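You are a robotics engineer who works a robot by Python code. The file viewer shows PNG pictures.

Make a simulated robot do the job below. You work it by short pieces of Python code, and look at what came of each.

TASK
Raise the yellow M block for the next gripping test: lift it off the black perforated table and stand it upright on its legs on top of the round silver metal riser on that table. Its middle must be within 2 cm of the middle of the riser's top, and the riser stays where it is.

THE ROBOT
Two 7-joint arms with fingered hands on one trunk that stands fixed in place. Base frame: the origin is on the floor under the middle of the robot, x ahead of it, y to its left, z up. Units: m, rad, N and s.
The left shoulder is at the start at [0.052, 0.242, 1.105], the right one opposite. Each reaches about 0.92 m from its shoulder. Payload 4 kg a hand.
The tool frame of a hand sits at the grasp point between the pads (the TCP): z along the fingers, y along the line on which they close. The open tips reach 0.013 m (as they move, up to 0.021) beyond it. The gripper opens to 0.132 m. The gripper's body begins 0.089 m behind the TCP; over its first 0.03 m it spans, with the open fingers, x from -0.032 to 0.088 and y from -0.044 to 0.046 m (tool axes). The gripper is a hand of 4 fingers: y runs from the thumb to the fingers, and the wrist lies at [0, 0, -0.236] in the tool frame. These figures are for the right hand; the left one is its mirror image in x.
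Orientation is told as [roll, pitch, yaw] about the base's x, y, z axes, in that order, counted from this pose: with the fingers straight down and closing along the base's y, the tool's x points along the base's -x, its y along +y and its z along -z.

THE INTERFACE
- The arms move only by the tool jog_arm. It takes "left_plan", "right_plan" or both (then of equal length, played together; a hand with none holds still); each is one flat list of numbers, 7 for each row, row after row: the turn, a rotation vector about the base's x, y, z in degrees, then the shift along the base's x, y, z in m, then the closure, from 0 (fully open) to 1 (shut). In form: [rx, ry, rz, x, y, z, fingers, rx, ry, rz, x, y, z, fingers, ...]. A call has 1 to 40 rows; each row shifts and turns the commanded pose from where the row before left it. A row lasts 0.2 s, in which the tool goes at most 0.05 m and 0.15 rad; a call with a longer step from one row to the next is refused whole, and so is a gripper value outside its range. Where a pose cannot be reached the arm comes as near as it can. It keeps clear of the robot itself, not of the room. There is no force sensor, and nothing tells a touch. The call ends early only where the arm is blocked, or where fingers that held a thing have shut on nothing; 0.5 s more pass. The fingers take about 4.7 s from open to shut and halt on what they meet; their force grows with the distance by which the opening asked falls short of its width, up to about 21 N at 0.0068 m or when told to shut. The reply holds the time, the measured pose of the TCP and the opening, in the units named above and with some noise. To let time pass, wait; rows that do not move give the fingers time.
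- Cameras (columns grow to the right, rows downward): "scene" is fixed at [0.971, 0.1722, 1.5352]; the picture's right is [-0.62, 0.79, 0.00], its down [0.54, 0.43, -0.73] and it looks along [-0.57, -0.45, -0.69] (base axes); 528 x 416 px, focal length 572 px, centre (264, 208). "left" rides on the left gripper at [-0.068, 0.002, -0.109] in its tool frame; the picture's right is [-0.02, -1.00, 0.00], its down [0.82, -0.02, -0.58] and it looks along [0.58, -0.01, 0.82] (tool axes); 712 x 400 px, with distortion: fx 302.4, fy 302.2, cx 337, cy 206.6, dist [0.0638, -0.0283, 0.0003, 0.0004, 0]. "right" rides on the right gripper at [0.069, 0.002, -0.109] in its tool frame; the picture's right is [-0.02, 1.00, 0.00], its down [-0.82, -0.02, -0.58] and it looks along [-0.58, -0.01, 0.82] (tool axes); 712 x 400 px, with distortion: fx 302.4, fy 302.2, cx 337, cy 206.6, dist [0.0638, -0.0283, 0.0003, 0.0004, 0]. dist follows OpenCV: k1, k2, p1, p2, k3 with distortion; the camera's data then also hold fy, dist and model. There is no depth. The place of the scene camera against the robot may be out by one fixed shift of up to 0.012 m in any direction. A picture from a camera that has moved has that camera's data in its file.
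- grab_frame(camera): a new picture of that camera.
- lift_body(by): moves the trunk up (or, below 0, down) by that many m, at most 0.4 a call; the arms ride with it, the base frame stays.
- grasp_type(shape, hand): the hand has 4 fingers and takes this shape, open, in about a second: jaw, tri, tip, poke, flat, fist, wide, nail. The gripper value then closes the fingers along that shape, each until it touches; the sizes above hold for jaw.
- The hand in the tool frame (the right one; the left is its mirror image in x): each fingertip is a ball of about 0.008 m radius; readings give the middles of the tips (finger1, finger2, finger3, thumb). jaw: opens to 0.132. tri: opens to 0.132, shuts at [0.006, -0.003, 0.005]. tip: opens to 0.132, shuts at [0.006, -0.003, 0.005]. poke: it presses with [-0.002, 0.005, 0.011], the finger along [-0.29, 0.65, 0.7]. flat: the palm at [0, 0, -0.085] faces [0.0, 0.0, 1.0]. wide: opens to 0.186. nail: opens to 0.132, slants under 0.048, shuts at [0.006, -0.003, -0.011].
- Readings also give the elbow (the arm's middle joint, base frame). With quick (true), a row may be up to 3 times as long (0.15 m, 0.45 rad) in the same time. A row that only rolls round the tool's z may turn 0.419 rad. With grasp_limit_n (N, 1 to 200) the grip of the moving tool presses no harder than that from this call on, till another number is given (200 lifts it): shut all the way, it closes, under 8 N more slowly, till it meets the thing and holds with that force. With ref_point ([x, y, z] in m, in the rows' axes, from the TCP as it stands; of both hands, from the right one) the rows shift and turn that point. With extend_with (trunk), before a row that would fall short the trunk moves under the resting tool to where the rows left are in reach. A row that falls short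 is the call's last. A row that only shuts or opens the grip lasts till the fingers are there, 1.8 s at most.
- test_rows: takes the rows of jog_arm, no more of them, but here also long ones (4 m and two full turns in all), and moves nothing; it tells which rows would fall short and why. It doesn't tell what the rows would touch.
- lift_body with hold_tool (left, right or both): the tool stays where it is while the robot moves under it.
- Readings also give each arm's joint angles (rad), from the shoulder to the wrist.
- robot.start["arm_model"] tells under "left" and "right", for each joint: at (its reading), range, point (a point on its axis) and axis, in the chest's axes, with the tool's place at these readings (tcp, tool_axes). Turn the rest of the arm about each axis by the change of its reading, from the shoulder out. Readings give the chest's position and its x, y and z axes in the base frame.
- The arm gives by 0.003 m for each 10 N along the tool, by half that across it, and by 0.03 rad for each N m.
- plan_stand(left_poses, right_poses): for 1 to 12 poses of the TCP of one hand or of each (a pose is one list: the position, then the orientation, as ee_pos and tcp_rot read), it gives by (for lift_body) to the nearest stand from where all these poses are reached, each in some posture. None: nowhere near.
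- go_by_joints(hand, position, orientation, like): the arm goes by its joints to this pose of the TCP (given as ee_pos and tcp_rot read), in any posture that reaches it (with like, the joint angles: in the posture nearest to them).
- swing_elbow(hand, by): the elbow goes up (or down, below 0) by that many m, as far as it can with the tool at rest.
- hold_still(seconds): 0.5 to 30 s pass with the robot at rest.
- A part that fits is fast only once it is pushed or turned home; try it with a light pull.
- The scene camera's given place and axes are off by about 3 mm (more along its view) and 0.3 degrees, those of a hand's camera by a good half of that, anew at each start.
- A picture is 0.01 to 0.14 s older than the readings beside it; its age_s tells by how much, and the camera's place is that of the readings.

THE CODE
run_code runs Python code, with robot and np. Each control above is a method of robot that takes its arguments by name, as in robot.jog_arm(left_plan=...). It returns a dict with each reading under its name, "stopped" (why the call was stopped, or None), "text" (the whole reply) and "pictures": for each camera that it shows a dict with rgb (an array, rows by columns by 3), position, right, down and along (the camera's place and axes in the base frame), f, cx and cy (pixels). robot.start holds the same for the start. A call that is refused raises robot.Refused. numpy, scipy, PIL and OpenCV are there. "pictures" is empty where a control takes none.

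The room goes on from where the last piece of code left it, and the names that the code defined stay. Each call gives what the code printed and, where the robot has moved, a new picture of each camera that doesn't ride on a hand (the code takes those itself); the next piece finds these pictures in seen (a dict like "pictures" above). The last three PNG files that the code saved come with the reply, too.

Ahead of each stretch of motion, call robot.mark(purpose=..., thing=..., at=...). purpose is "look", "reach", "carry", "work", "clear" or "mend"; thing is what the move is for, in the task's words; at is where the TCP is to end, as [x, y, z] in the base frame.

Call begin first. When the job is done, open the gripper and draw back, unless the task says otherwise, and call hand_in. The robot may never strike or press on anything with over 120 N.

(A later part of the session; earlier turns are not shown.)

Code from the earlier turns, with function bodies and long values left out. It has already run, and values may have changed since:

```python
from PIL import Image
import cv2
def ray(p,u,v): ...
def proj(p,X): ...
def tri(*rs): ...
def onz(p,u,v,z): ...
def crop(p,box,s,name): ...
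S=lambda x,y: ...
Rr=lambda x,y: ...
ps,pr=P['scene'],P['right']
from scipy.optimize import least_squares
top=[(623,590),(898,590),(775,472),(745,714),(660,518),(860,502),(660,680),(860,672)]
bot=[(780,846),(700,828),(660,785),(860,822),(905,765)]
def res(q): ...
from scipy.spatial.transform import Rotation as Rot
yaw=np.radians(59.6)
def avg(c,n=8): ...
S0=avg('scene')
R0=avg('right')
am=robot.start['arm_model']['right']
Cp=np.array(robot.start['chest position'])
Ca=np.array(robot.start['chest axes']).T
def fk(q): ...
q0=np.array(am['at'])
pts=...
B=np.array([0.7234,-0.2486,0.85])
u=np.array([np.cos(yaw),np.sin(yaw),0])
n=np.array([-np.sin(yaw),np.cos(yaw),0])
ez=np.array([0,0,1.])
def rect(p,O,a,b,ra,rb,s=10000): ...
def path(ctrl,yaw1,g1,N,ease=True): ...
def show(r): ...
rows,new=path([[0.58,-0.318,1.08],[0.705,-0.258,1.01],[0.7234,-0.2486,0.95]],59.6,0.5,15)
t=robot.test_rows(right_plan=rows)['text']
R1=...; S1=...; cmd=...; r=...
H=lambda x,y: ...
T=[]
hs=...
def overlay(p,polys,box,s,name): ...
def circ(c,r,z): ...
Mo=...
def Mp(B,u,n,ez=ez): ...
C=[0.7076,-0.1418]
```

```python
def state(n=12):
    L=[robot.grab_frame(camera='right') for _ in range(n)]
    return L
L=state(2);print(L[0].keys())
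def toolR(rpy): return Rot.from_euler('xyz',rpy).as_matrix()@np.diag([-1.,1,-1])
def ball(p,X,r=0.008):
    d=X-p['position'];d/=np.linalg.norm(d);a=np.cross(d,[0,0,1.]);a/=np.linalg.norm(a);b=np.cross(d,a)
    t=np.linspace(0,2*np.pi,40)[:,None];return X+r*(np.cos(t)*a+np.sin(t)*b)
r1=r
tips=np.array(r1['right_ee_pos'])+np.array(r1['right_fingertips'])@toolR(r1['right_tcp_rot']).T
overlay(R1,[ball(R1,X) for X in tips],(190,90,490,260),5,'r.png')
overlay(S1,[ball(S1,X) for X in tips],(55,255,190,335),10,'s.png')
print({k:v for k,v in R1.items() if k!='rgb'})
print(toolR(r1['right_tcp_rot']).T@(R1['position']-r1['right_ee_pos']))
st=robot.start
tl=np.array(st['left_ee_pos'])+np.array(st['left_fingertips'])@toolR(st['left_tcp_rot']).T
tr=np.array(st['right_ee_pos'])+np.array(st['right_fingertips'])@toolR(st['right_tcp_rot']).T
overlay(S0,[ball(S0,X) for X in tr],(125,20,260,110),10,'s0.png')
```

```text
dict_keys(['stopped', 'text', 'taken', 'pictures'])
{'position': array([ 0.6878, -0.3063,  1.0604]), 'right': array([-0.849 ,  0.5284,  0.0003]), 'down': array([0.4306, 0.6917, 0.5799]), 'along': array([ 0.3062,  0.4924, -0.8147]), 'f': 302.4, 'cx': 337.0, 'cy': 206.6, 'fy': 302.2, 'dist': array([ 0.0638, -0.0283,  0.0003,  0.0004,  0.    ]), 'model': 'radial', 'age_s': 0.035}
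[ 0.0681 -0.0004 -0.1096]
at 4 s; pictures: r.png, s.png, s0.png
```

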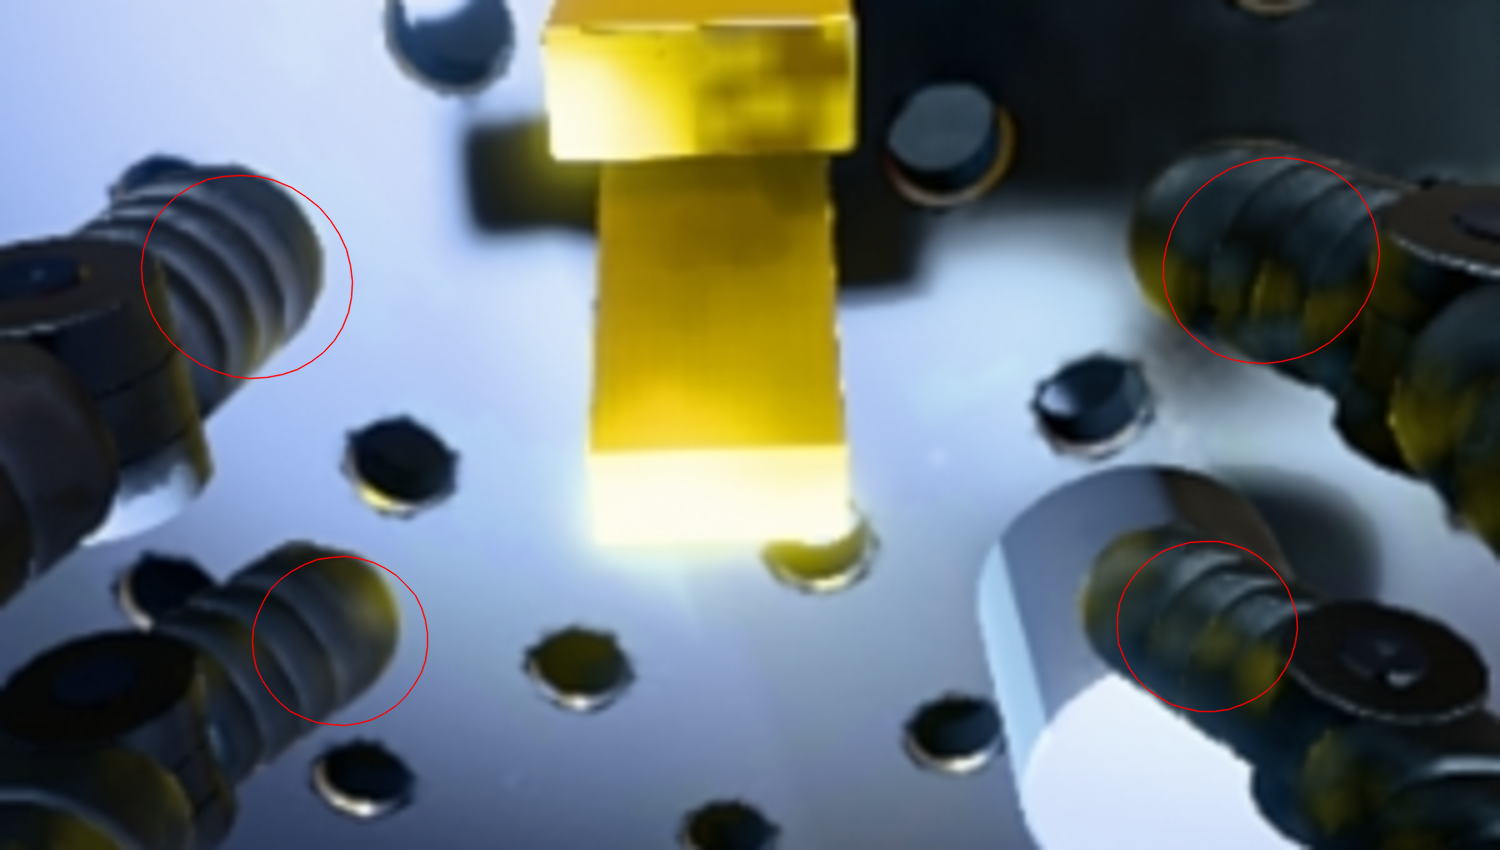

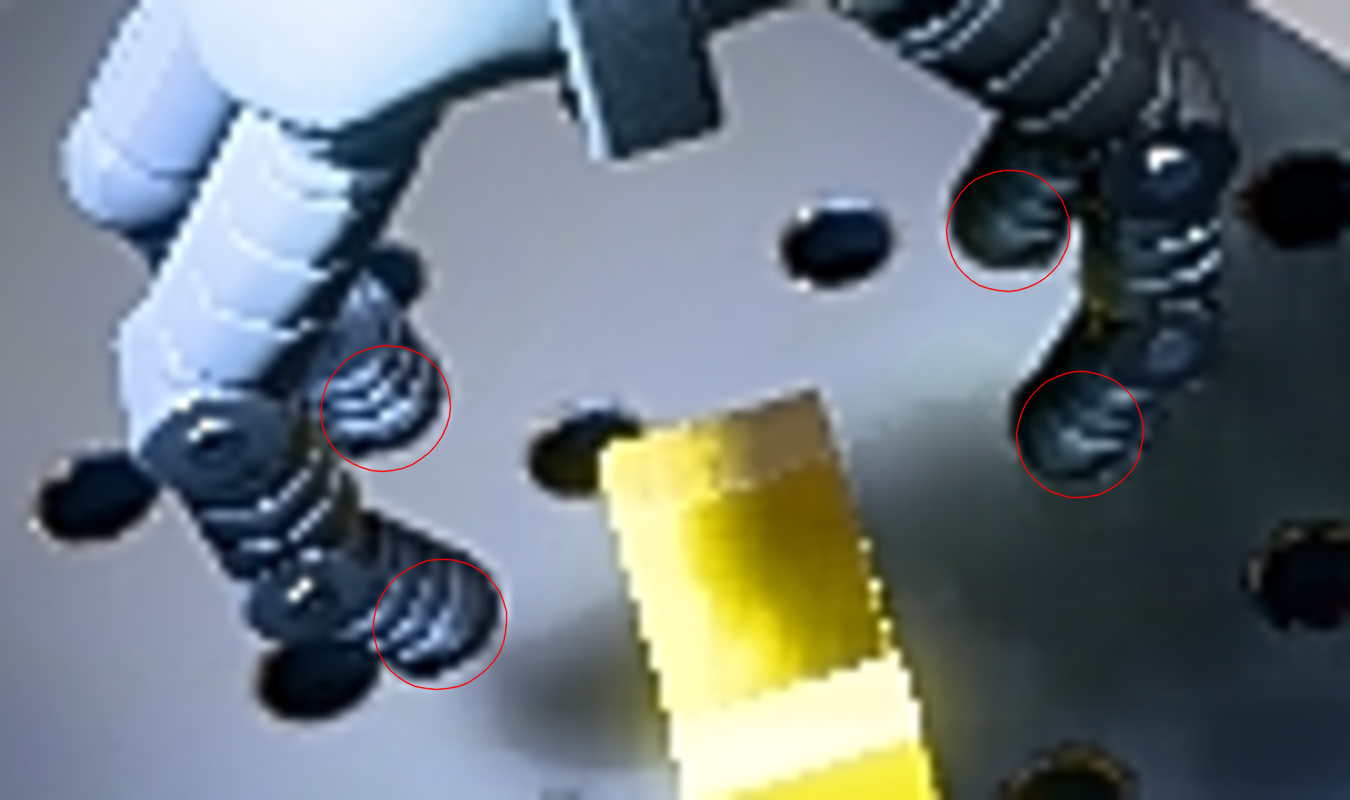

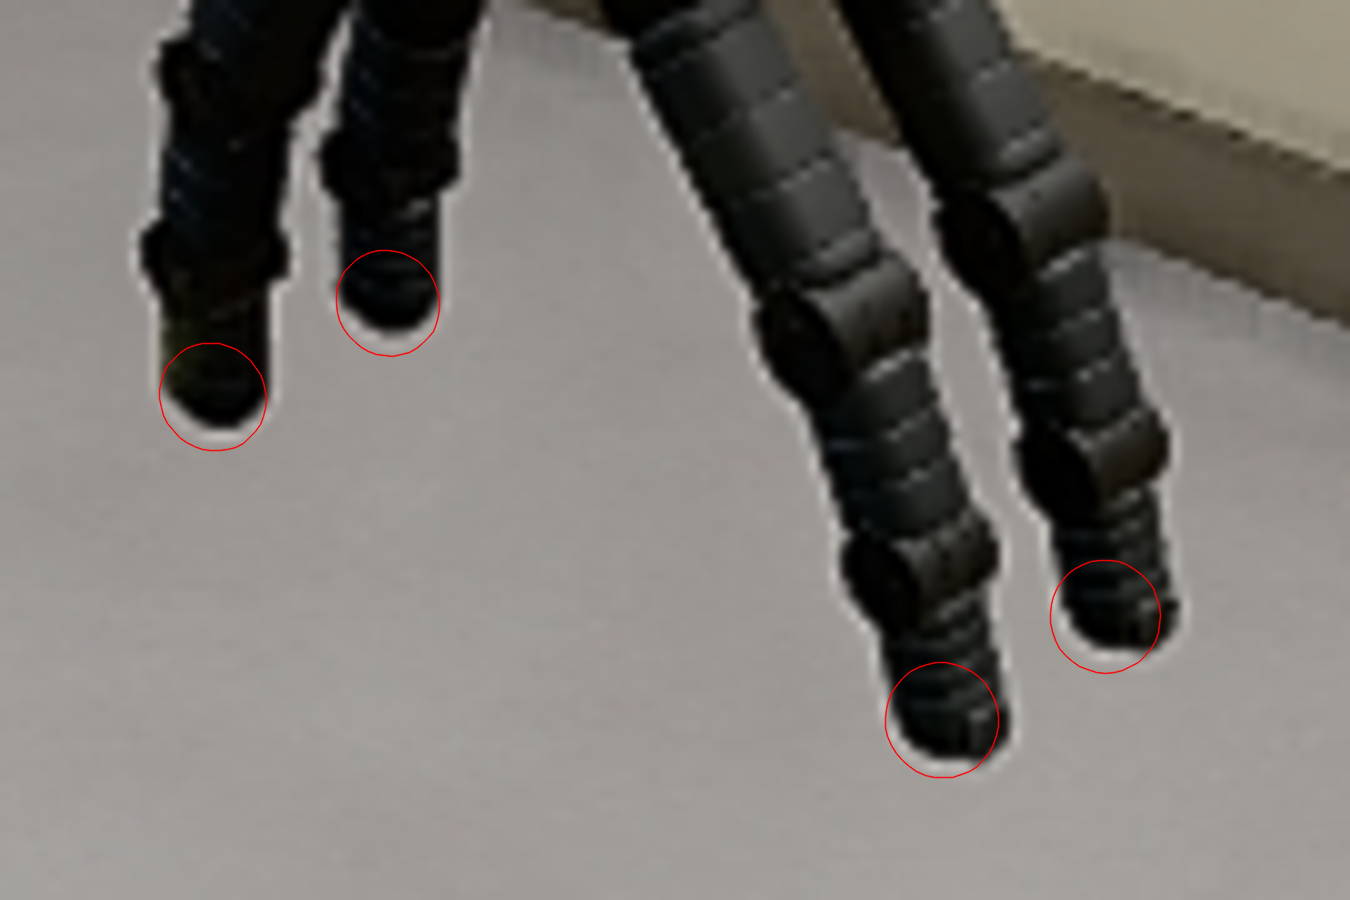

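```python
L=state(6);print(np.array([l['pictures']['right']['position'] for l in L]))
def camM(p): return np.c_[p['right'],p['down'],p['along']]
def adj(p,d):
    M=camM(p);M2=M@Rot.from_rotvec(d[3:]).as_matrix();q=dict(p);q['position']=p['position']+M@d[:3]
    q['right'],q['down'],q['along']=M2.T;return q
Rt1=toolR([0,0,1.038]);Rt0=toolR([0,0,-0.001])
tcp1=R1['position']-Rt1@[0.069,0.002,-0.109];tcp0=R0['position']-Rt0@[0.069,0.002,-0.109];print(tcp0,tcp1)
hR0=[(406,379),(478,377),(549,376),(620,375),(691,373),(762,371),(834,370),(907,368),(981,366),(425,436),(492,435),(559,433),(625,432),(692,430),(758,429),(825,427),(893,426),(441,486),(505,484),(567,483),(630,481),(692,480),(755,479),(882,476),(946,475),(456,530),(515,528),(574,527),(633,526),(693,525),(752,524),(933,521),(637,566),(1287,357),(1362,356),(113,386),(39,387)]
hS=[(115,236),(170,274),(227,314),(287,356),(350,401),(416,447),(486,496),(559,547),(636,601),(717,658),(804,719),(895,783),(242,226),(298,264),(358,303),(421,345),(487,388),(555,434),(628,482),(704,533),(785,586),(870,642),(960,703),(1055,766),(95,325),(152,368),(212,413),(274,460),(483,619),(70,425),(130,472),(194,522),(260,576),(330,632),(483,753),(567,819),(44,536),(107,590),(173,647),(244,707),(319,770),(732,801)]
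S3=lambda x,y:(x/3-.5,y/3+130-.5)
obs=[]
for nm,p,hh,F in [('r',R0,hR0,H),('r',R1,hs,H),('s',S0,hS,S3)]:
    uv=np.array([F(*h) for h in hh]);X=np.array([onz(p,*a,0.85)[:2] for a in uv]);obs.append((nm,p,uv,np.round((X-[0.65,-0.4275])/0.05)))
C5=lambda x,y:(x/5+270-.5,y/5+50-.5)
tp=np.array([[.018,.041,.005],[-.018,.041,.005],[-.018,-.041,.005],[.018,-.041,.005]])
tipR=proj(R1,tips)+np.array([[-32,-12],[-33,-12],[-29,-12],[-29,-10]])/5
tipS=proj(S1,tips)+np.array([[0,-20],[-5,-17],[-9,-12],[-8,-17]])/10
def corners(b,y,z):
    u=np.array([np.cos(y),np.sin(y),0]);n=np.array([-np.sin(y),np.cos(y),0]);c=np.r_[b,z]
    return np.array([c+a*.03*u+s*.015*n for a,s in[(-1,-1),(-1,1),(1,-1),(1,1)]])
def BA(q):
    dr,ds=q[:6],q[6:12];gx,gy,gyaw,zt,bx,by,byaw,bh,cx,cy,cr,ch=q[12:]
    o=[dr[:3]/.0015,dr[3:]/.003,ds[:3]/.006,ds[3:]/.005]
    c,s=np.cos(gyaw),np.sin(gyaw)
    for nm,p,uv,ij in obs:
        X=np.c_[ij@np.array([[c,s],[-s,c]])*.05+[gx,gy],np.full(len(ij),zt)]
        o.append(((proj(adj(p,dr if nm=='r' else ds),X)-uv)/1.0).ravel())
    a0,a1,s0=adj(R0,dr),adj(R1,dr),adj(S0,ds)
    K=corners([bx,by],byaw,zt+bh);Kb=corners([bx,by],byaw,zt)
    o.append((proj(s0,K)-[S(175,210),S(328,163),S(245,458),S(402,410)]).ravel())
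    o.append((proj(s0,Kb[2:])-[S(288,640),S(440,588)]).ravel())
    o.append((proj(a0,K)-[Rr(278,715),Rr(435,565),Rr(665,878),Rr(825,735)]).ravel())
    o.append((proj(a1,K)-[C5(143,230),C5(455,219),C5(194,745),C5(448,738)]).ravel())
    o.append((proj(a1,Kb[:2])-[C5(187,89),C5(423,81)]).ravel())
    o.append(((proj(a1,tcp1+tp@Rt1.T)-tipR)/2).ravel());o.append(((proj(s0,tcp1+tp@Rt1.T)-tipS)/1).ravel())
    o.append([(np.linalg.norm(onz(s0,*S(*a),zt+ch)[:2]-[cx,cy])-cr)/.001 for a in top]+[(np.linalg.norm(onz(s0,*S(*a),zt)[:2]-[cx,cy])-cr)/.001 for a in bot])
    o.append([(np.linalg.norm(onz(a1,*C5(*a),zt+ch)[:2]-[cx,cy])-cr)/.001 for a in [(715,874),(650,920),(622,995),(660,1065),(770,1102),(850,1090),(910,1056)]]+[(np.linalg.norm(onz(a1,*C5(*a),zt)[:2]-[cx,cy])-cr)/.001 for a in [(600,740),(680,680),(755,666)]])
    return np.concatenate(o)
f=least_squares(BA,np.r_[np.zeros(12),.65,-.4275,0,.85,.725,-.248,1.04,.06,.71,-.142,.025,.05],x_scale=0.001)
print(f.x[:6],f.x[6:12],f.x[12:],np.sqrt(np.mean(f.fun**2)),np.abs(f.fun).max());Q=f.x
```

```text
[[ 0.6878 -0.3063  1.0604]
 [ 0.6878 -0.3063  1.0604]
 [ 0.6878 -0.3063  1.0604]
 [ 0.6878 -0.3063  1.0604]
 [ 0.6878 -0.3063  1.0604]
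 [ 0.6878 -0.3063  1.0604]]
[ 0.4449 -0.3852  1.1028] [ 0.7246 -0.2479  0.9514]
[ 0.0003  0.0009 -0.001  -0.006   0.0034  0.0015] [-0.006   0.0003  0.0033 -0.0039  0.0048 -0.003 ] [ 0.6515 -0.426   0.0011  0.8495  0.7275 -0.2462  1.0451  0.062   0.7112
 -0.1403  0.0247  0.0492] 0.392413391974502 2.0145049142631173
at 4 s; pictures: none, as the robot has not moved
```

```python
G=cmd['p']+[0.003,0.0015,-0.0464]
rows,new=path([[G[0],G[1],0.93],G],59.9,0.66,6)
rows+=[0,0,0,0,0,0,1.0];new['g']=1.0
t=robot.test_rows(right_plan=rows)['text'];print(t)
if t.startswith('every row'):
    robot.mark(purpose='reach',thing='yellow M block',at=[float(x) for x in G])
    r=robot.jog_arm(right_plan=rows,grasp_limit_n=14);cmd=new;show(r)
    R2=avg('right');S2=avg('scene');r2=r
    print(R2['position']-R1['position'],R2['along'],R2['right'])
    crop(R2,(0,0,712,400),2,'r.png');crop(S2,(50,240,250,416),6,'s.png')
```

```text
max step 0.012016468192131069 0.07500000000000284 max wrist 0.6751619089672585
every row is in reach
right fingertips at the last pose, as now bent (base frame): [[0.681, -0.241, 0.899], [0.699, -0.21, 0.899], [0.769, -0.25, 0.899], [0.752, -0.282, 0.899]]
{'stopped': None, 'time': 7.2, 'right_ee_pos': [0.7254, -0.2453, 0.9054], 'right_tcp_rot': [0.002, -0.003, 1.045], 'right_gripper_width': 0.0264, 'right_shape': 'jaw', 'right_fingertips': [[0.018, 0.0199, 0.0041], [-0.0181, 0.0193, 0.0051], [-0.0182, -0.0206, 0.0057], [0.0186, -0.0202, 0.0054]], 'right_joint angles': [1.778, 0.25, -1.679, 0.515, -1.452, 1.597, 0.791], 'right_elbow': [0.4018, -0.3004, 1.1299], "right joints allow a turn about the tool's z of": [2.094, -3.665], 'chest position': [0.0347, -0.0002, 1.1068]}
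[ 0.0026  0.0033 -0.0455] [ 0.3023  0.4949 -0.8147] [-0.8515  0.5243  0.0025]
at 7 s; pictures: scene, r.png, s.png
```

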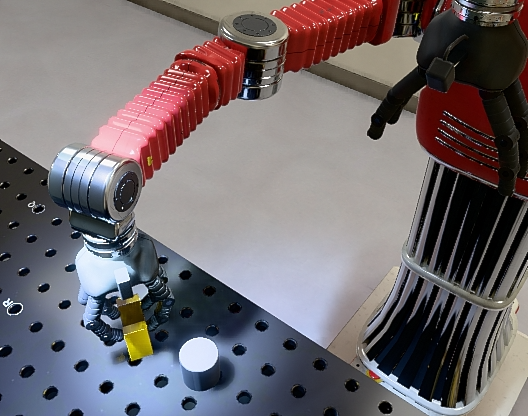

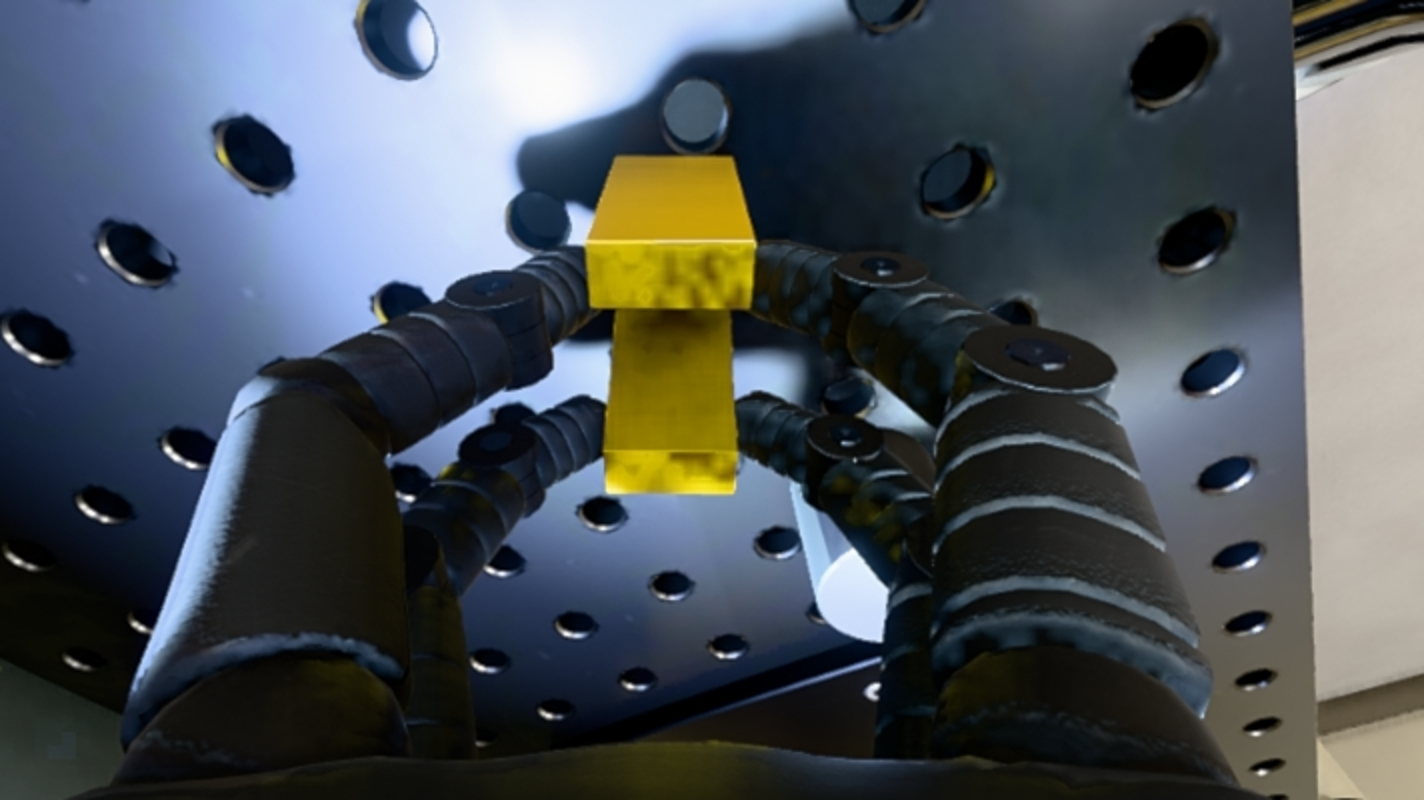

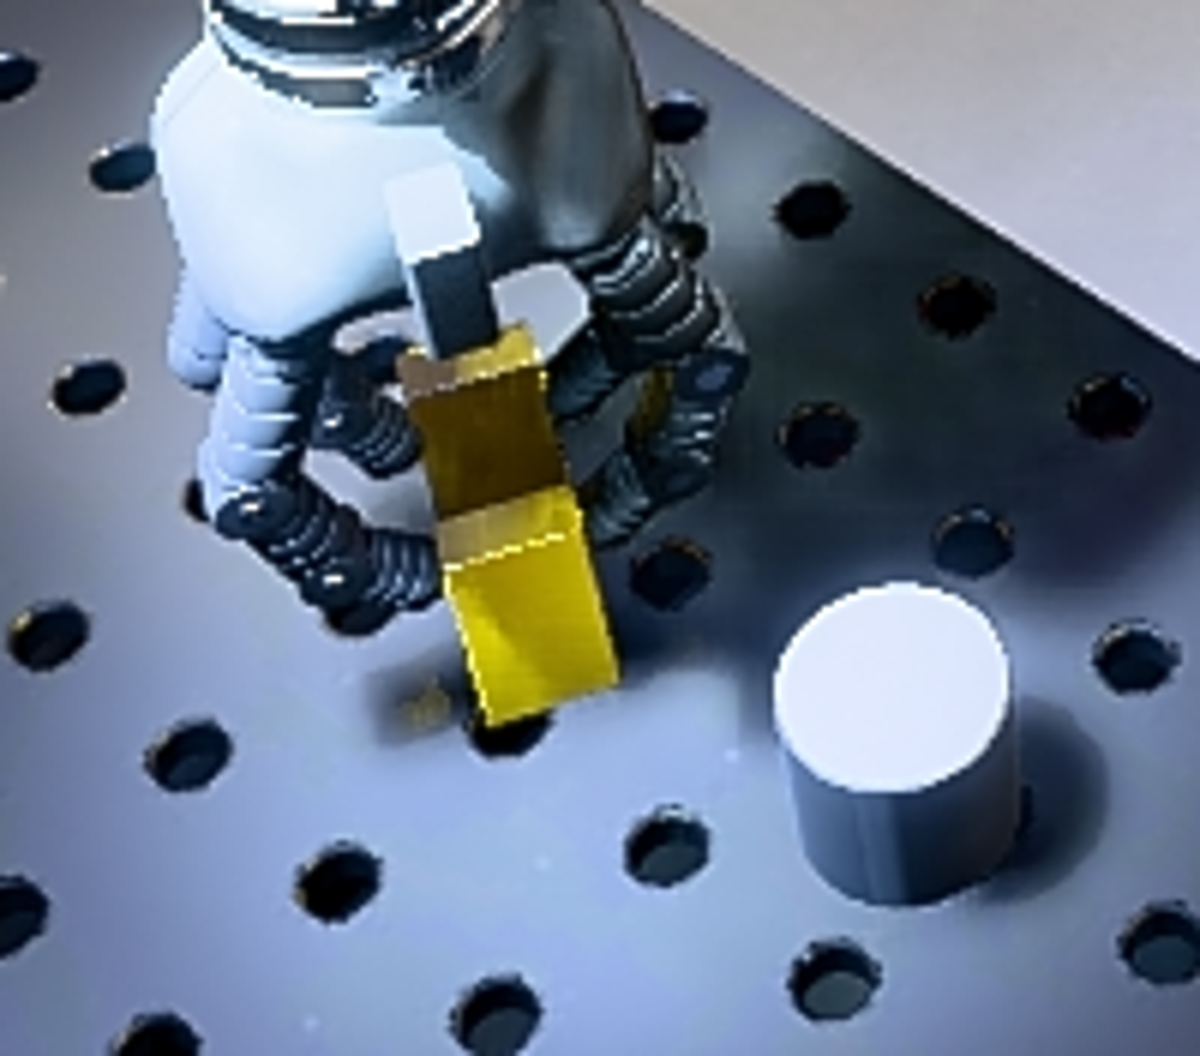

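```python
dr,ds=Q[:6],Q[6:12];RC=Q[20:22];ZT=Q[15];ZR=ZT+Q[23];BH=Q[19]
loc=np.array([(-.03,-.015,BH),(-.03,.015,BH),(.03,-.015,BH),(.03,.015,BH),(-.03,-.015,0),(-.03,.015,0),(.03,-.015,0),(.03,.015,0)])
S6=lambda x,y:(x/6+50-.5,y/6+240-.5)
def fitblock(obs,x0):
    def rs(q):
        X=Rot.from_euler('xyz',q[3:]).apply(loc)+q[:3]
        return np.concatenate([(proj(p,X[i])-uv).ravel() for p,i,uv in obs])
    f=least_squares(rs,x0);return f.x,np.abs(f.fun).max()
hb=[H(586,241),H(756,240),H(607,493),H(734,493),H(615,156),H(733,156)]
b2,e=fitblock([(adj(R2,dr),[0,1,2,3,4,5],hb),(adj(S2,ds),[0,1,2,3,6,7],[S6(396,362),S6(527,322),S6(446,572),S6(581,532),S6(490,727),S6(620,685)])],[.7275,-.2462,ZT,0,0,1.045])
print(b2,e)
D=np.r_[RC-b2[:2],ZR-ZT];print(D)
G=cmd['p'].copy();E=G+D+[0,0,0.011]
rows,new=path([[0.724,-0.247,0.96],[0.706,-0.245,0.995],[E[0],E[1],0.988],E],59.9,1.0,13)
print(np.cumsum(np.array(rows).reshape(-1,7)[:,3:6],0))
t=robot.test_rows(right_plan=rows)['text'];print(t)
if t.startswith('every row') and e<2:
    robot.mark(purpose='carry',thing='yellow M block',at=[float(x) for x in G+D])
    r=robot.jog_arm(right_plan=rows);cmd=new;show(r)
    R3=avg('right');S3p=avg('scene');r3=r
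    print(R3['position']-R2['position'],R3['along'],R3['right'])
    crop(R3,(0,0,712,400),2,'r.png');crop(S3p,(100,240,300,416),6,'s.png')
```

```text
[ 0.7256 -0.2445  0.8496  0.0106 -0.0044  1.0131] 1.2138897844679946
[-0.0144  0.1042  0.0492]
max step 0.021149264887908102 0.0 max wrist 0.6740807337359815
[[-0.0002  0.      0.0033]
 [-0.0008  0.0001  0.0125]
 [-0.0024  0.0009  0.0262]
 [-0.005   0.0039  0.042 ]
 [-0.0083  0.0113  0.0572]
 [-0.0115  0.0245  0.0691]
 [-0.0138  0.0433  0.0761]
 [-0.0149  0.0643  0.0779]
 [-0.015   0.0831  0.0754]
 [-0.0148  0.096   0.0706]
 [-0.0145  0.1023  0.0654]
 [-0.0144  0.1041  0.0616]
 [-0.0144  0.1042  0.0602]]
every row is in reach
right fingertips at the last pose, as now bent (base frame): [[0.685, -0.147, 0.96], [0.704, -0.117, 0.96], [0.738, -0.137, 0.96], [0.719, -0.167, 0.96]]
{'stopped': None, 'time': 10.0, 'right_ee_pos': [0.7111, -0.1421, 0.9647], 'right_tcp_rot': [0.002, -0.002, 1.045], 'right_gripper_width': 0.0263, 'right_shape': 'jaw', 'right_fingertips': [[0.018, 0.0199, 0.0041], [-0.0181, 0.0193, 0.0051], [-0.0182, -0.0206, 0.0057], [0.0186, -0.0202, 0.0054]], 'right_joint angles': [1.864, 0.11, -1.649, 0.541, -1.431, 1.682, 0.96], 'right_elbow': [0.403, -0.2495, 1.1611], "right joints allow a turn about the tool's z of": [2.094, -3.84], 'chest position': [0.0347, -0.0001, 1.1068]}
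[-0.0155  0.1029  0.0602] [ 0.3038  0.493  -0.8152] [-0.851   0.5252  0.0006]
at 10 s; pictures: scene, r.png, s.png
```

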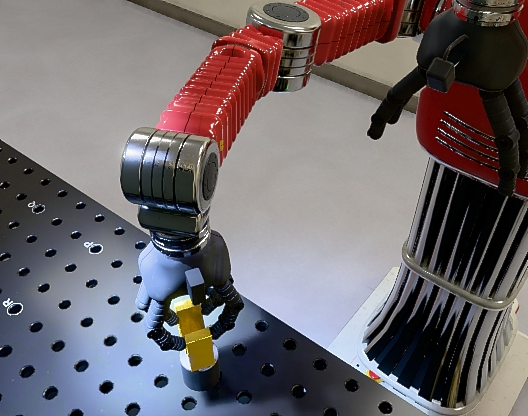

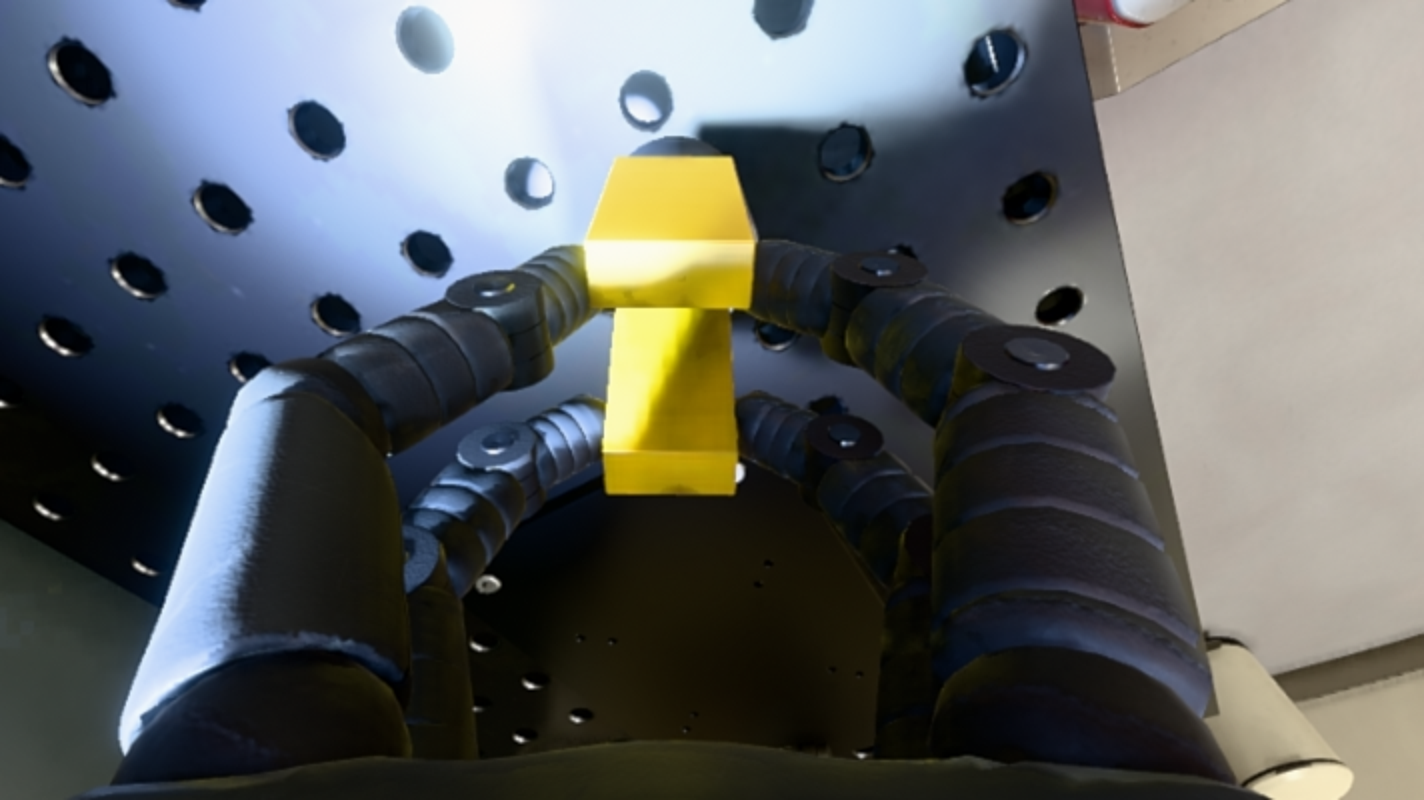

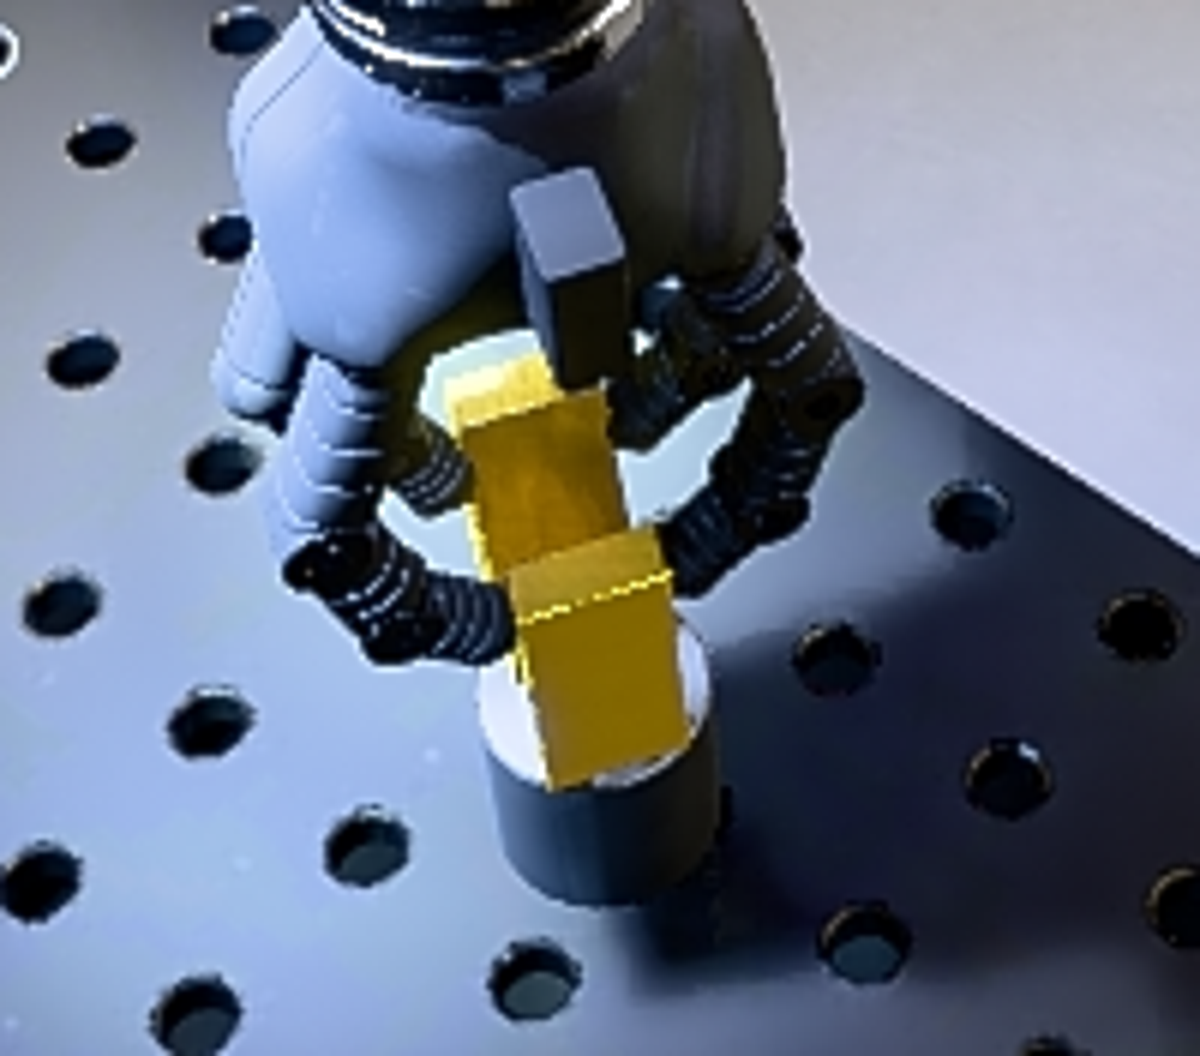

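```python
S7=lambda x,y:(x/6+100-.5,y/6+240-.5)
b3,e=fitblock([(adj(R3,dr),[0,1,2,3,4,5],hb),(adj(S3p,ds),[0,2,3,6,7],[S7(443,384),S7(521,624),S7(672,574),S7(552,791),S7(692,744)])],[.711,-.14,.91,0,0,1.02])
print(b3,e,RC,ZR)
def Mq(b):
    Rb=Rot.from_euler('xyz',b[3:]).as_matrix();return Mp(b[:3],Rb[:,0],Rb[:,1],Rb[:,2]*BH/.06)
pl=Mq(b3)+[circ(RC,.025,ZT),circ(RC,.025,ZR)]+[circ(Q[12:14]+np.array([i-.0011*j,j+.0011*i])*.05,.008,ZT) for i in range(-1,4) for j in range(3,9)]
overlay(adj(R3,dr),pl,(230,20,460,260),5,'r.png')
overlay(adj(S3p,ds),pl,(150,290,250,410),9,'s.png')
```

```text
[ 0.7102 -0.1419  0.9099  0.0105 -0.0035  1.0135] 1.1262847005746153 [ 0.7112 -0.1403] 0.8987627090648267
at 10 s; pictures: r.png, s.png
```

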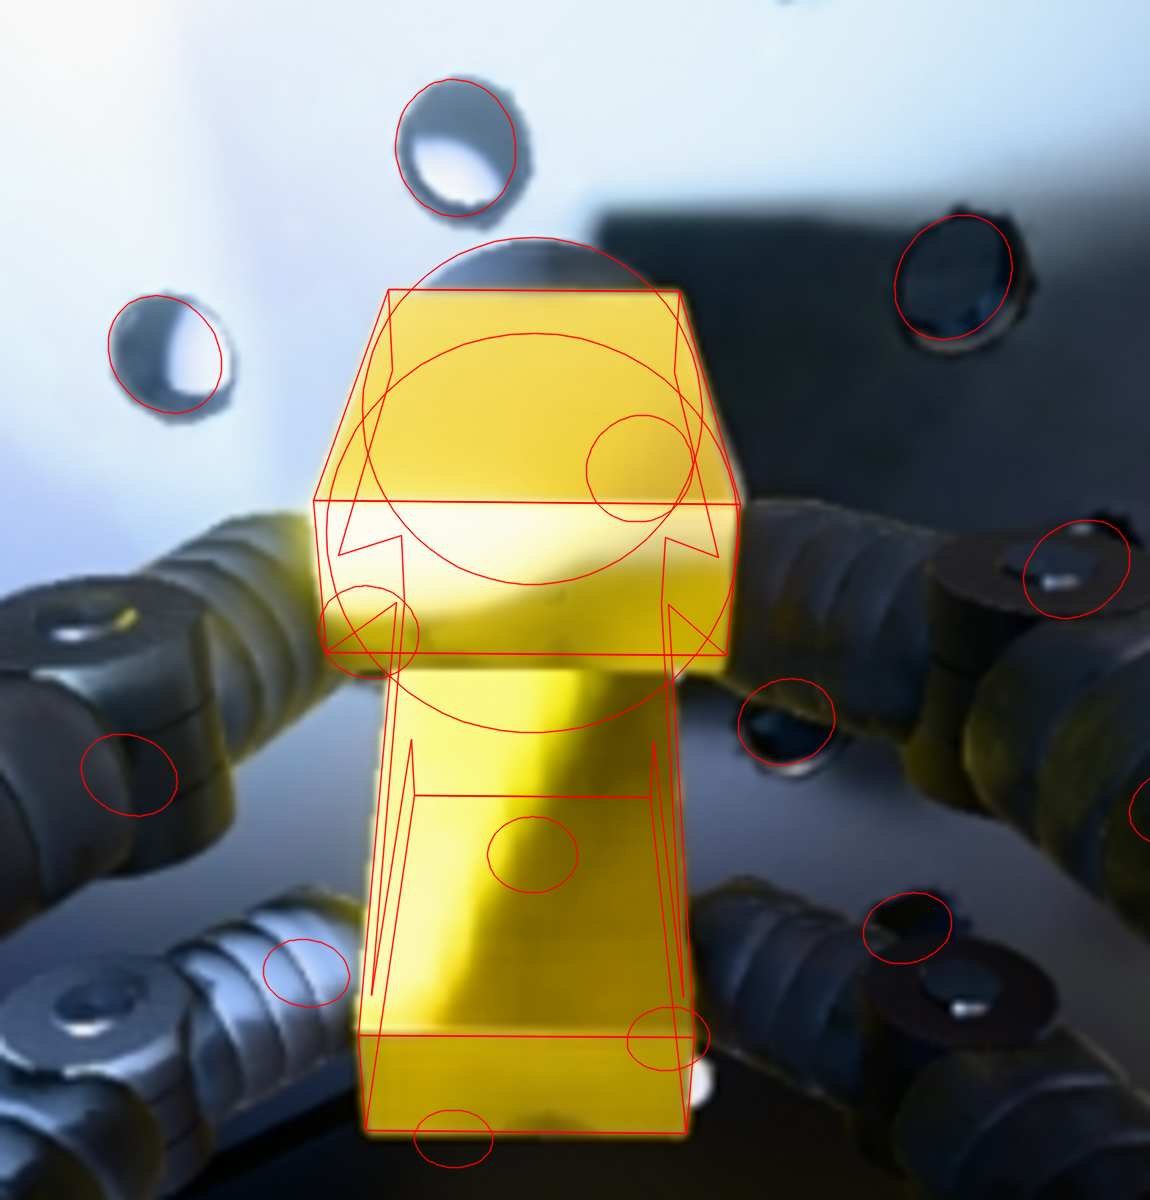

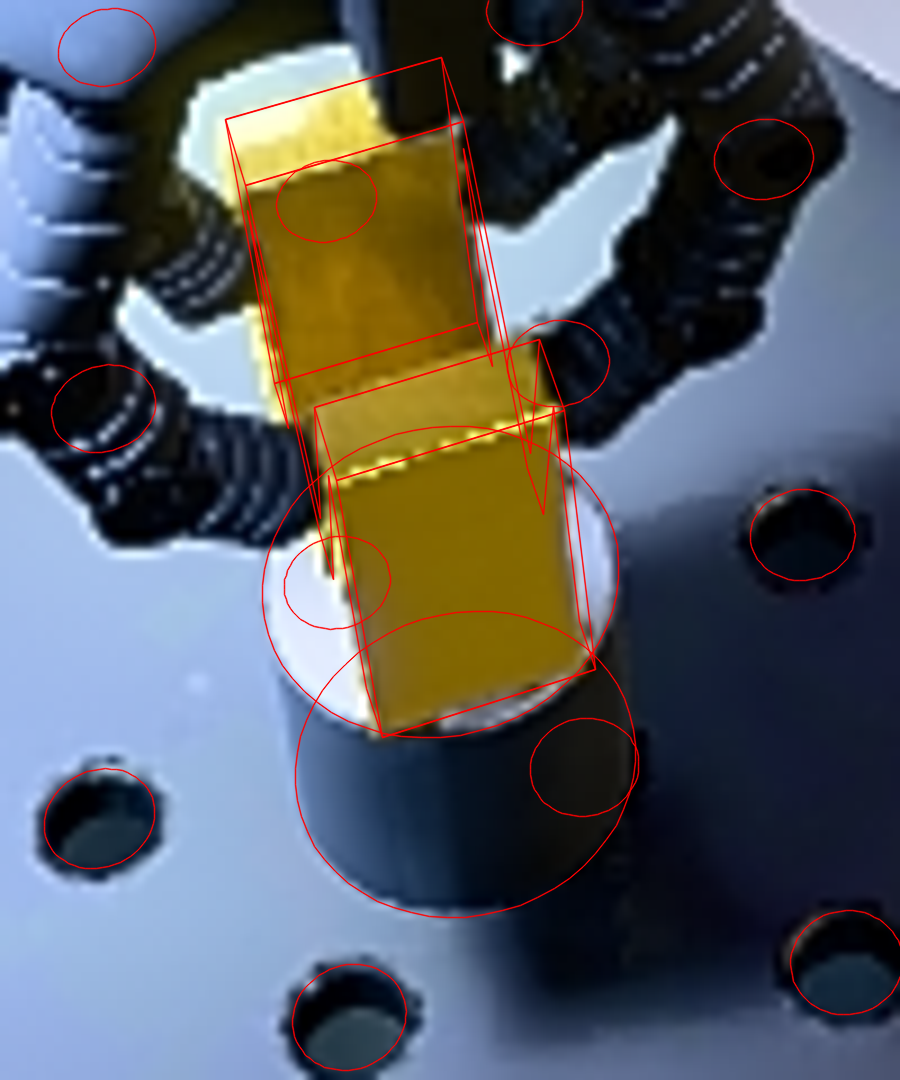

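```python
E=cmd['p']+[0.0007,0.0019,-0.0116]
rows,new=path([[E[0],E[1],E[2]+0.006],E],59.9,1.0,4)
robot.mark(purpose='carry',thing='yellow M block',at=[float(x) for x in E])
r=robot.jog_arm(right_plan=rows);cmd=new;show(r)
R4=avg('right');S4=avg('scene')
d=R4['position']-R3['position'];print(d,R4['along'],R4['right'])
b4=b3.copy();b4[:3]+=d;print(b4)
pl=Mq(b4)+[circ(RC,.025,ZT),circ(RC,.025,ZR)]
overlay(adj(R4,dr),pl,(230,20,460,260),5,'r.png')
overlay(adj(S4,ds),pl,(150,290,250,410),9,'s.png')
```

```text
max step 0.004176935743787389 0.0 max wrist 0.6729487793985293
{'stopped': None, 'time': 11.1, 'right_ee_pos': [0.7115, -0.1402, 0.9549], 'right_tcp_rot': [0.002, -0.002, 1.045], 'right_gripper_width': 0.0263, 'right_shape': 'jaw', 'right_fingertips': [[0.018, 0.0199, 0.0041], [-0.0181, 0.0193, 0.0051], [-0.0177, -0.021, 0.003], [0.0186, -0.0202, 0.0054]], 'right_joint angles': [1.848, 0.103, -1.651, 0.536, -1.435, 1.667, 0.96], 'right_elbow': [0.4034, -0.2492, 1.1551], "right joints allow a turn about the tool's z of": [2.094, -3.84], 'chest position': [0.0345, -0.0002, 1.1069]}
[ 0.0022  0.0024 -0.011 ] [ 0.3037  0.494  -0.8146] [-0.8512  0.5249  0.001 ]
[ 0.7124 -0.1395  0.8989  0.0105 -0.0035  1.0135]
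at 11 s; pictures: scene, r.png, s.png
```

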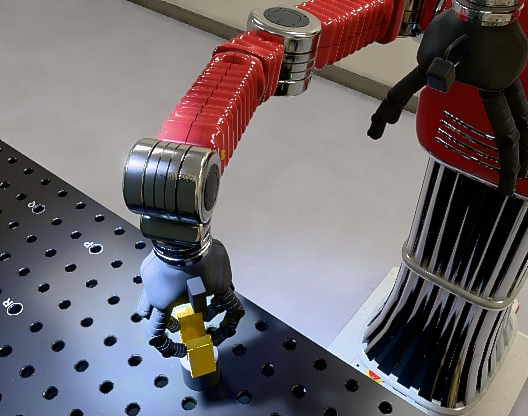

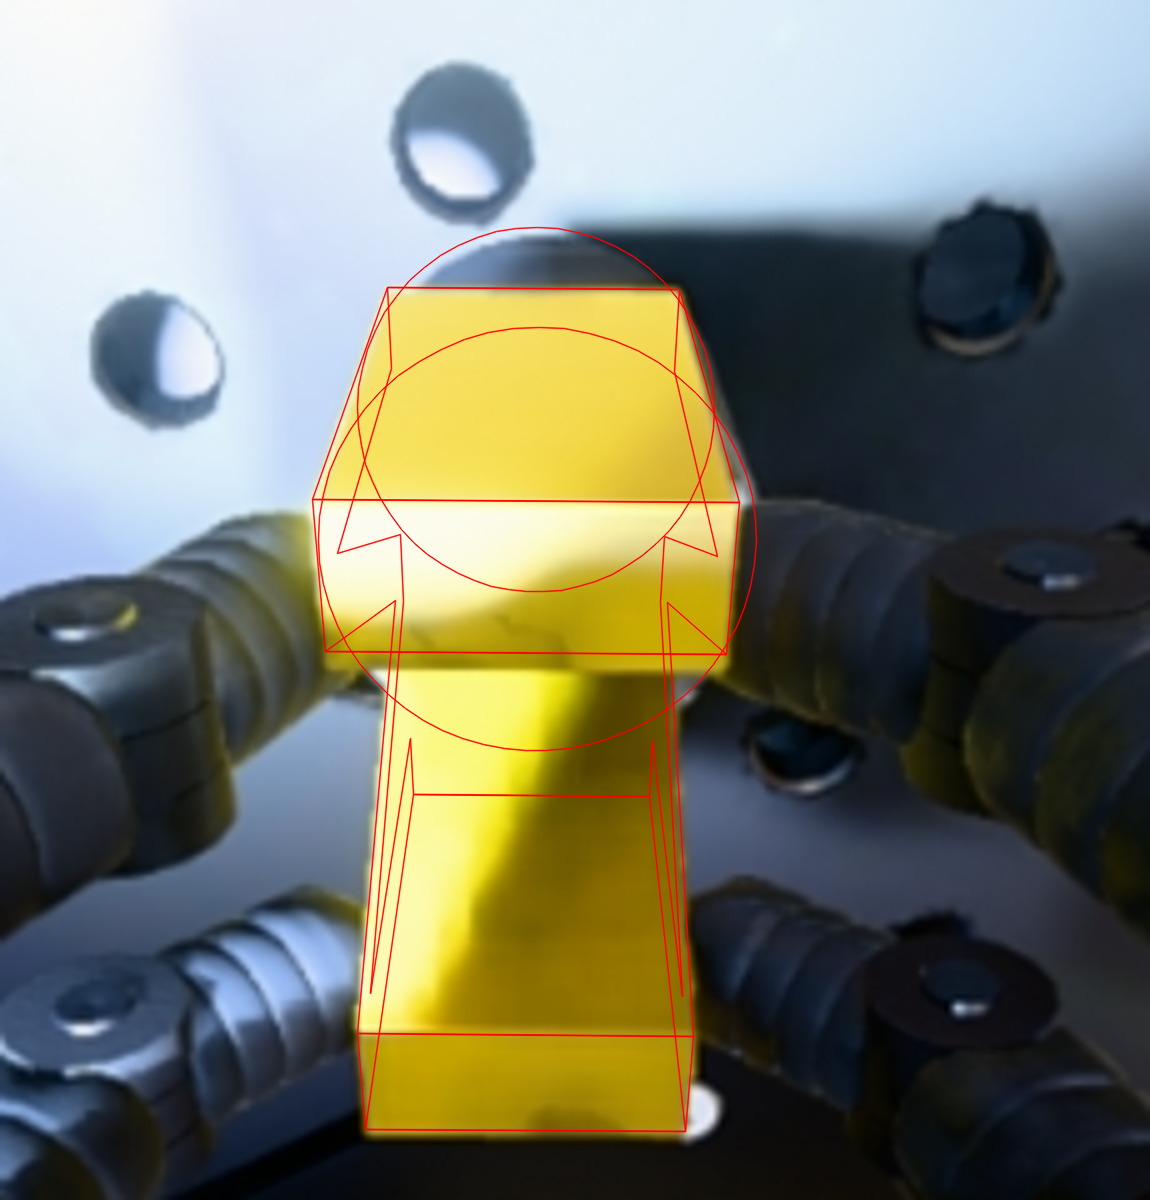

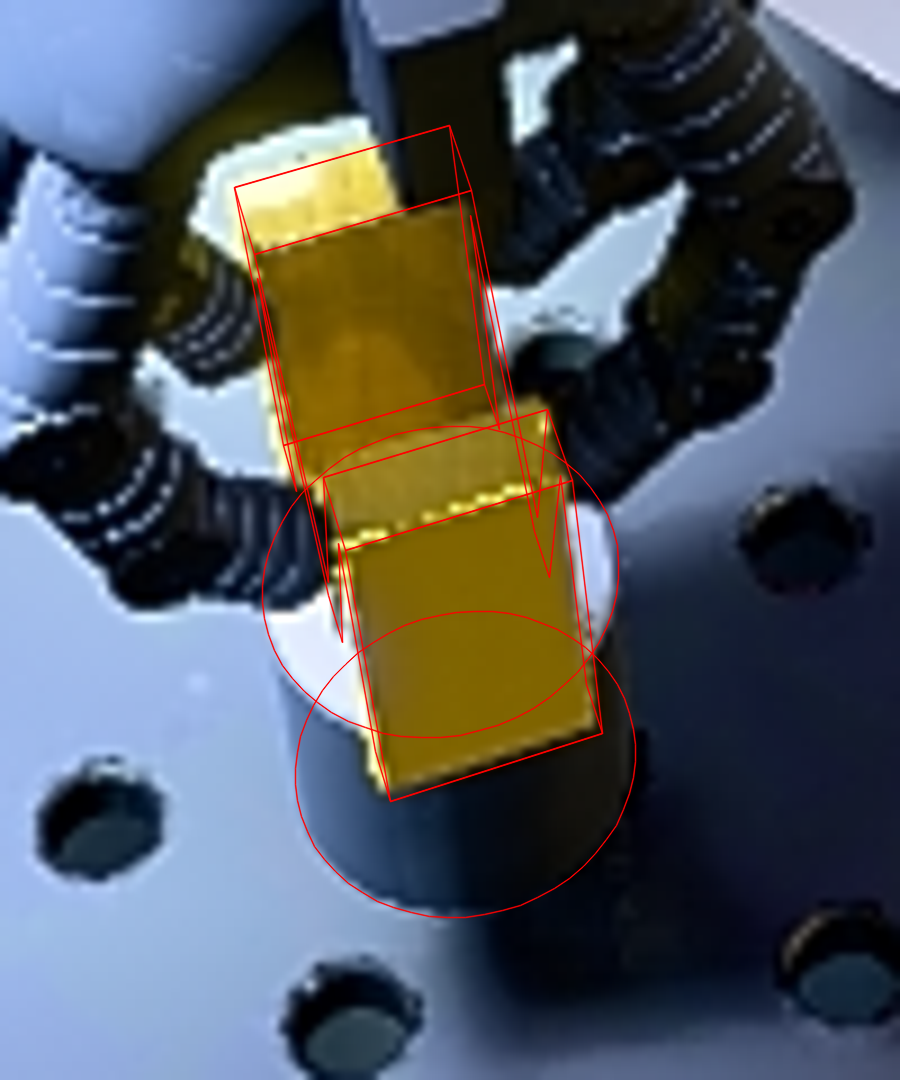

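```python
robot.mark(purpose='clear',thing='yellow M block',at=[0.61,-0.2,1.06])
r=robot.jog_arm(right_plan=[0,0,0,0,0,0,0.55]);cmd['g']=0.55;show(r)
R5=robot.grab_frame(camera='right')['pictures']['right'];crop(R5,(0,0,712,400),2,'r0.png')
def ymask(p):
    a=p['rgb'][60:260,280:395].astype(int);return (a[...,0]-a[...,2]>70)&(a[...,0]>120)
m4,m5=ymask(R4),ymask(R5);iou=(m4&m5).sum()/(m4|m5).sum();print(iou)
rows,new=path([[0.708,-0.147,1.0],[0.685,-0.165,1.045],[0.61,-0.2,1.06]],59.9,0.0,12)
t=robot.test_rows(right_plan=rows)['text'];print(t)
if t.startswith('every row') and iou>0.7 and r['right_gripper_width']>0.05:
    r=robot.jog_arm(right_plan=rows);cmd=new;show(r)
    R6=avg('right');S6p=avg('scene')
    crop(R6,(0,0,712,400),2,'r.png');crop(S6p,(100,240,300,416),6,'s.png')
```

```text
{'stopped': None, 'time': 12.7, 'right_ee_pos': [0.7118, -0.1401, 0.9528], 'right_tcp_rot': [0.002, -0.003, 1.045], 'right_gripper_width': 0.0595, 'right_shape': 'jaw', 'right_fingertips': [[0.0179, 0.0363, 0.0053], [-0.0178, 0.0379, 0.005], [-0.0178, -0.0384, 0.0046], [0.0179, -0.0373, 0.005]], 'right_joint angles': [1.847, 0.108, -1.651, 0.545, -1.435, 1.663, 0.963], 'right_elbow': [0.4016, -0.2501, 1.1564], "right joints allow a turn about the tool's z of": [2.094, -3.84], 'chest position': [0.0346, -0.0002, 1.1068]}
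0.8966309341500766
max step 0.02199936577246587 0.0 max wrist 0.6723663509415794
every row is in reach
right fingertips at the last pose, as now bent (base frame): [[0.568, -0.196, 1.056], [0.586, -0.165, 1.056], [0.651, -0.202, 1.056], [0.633, -0.233, 1.056]]
{'stopped': None, 'time': 15.6, 'right_ee_pos': [0.61, -0.1983, 1.0616], 'right_tcp_rot': [0.002, -0.003, 1.045], 'right_gripper_width': 0.1133, 'right_shape': 'jaw', 'right_fingertips': [[0.0183, 0.0683, 0.005], [-0.0184, 0.0678, 0.0045], [-0.0176, -0.0689, 0.0064], [0.0176, -0.068, 0.0049]], 'right_joint angles': [2.058, 0.515, -1.618, 1.23, -1.312, 1.794, 1.265], 'right_elbow': [0.3539, -0.3902, 1.2226], "right joints allow a turn about the tool's z of": [1.745, -4.189], 'chest position': [0.034, -0.0002, 1.1074]}
at 16 s; pictures: scene, r0.png, r.png, s.png
```

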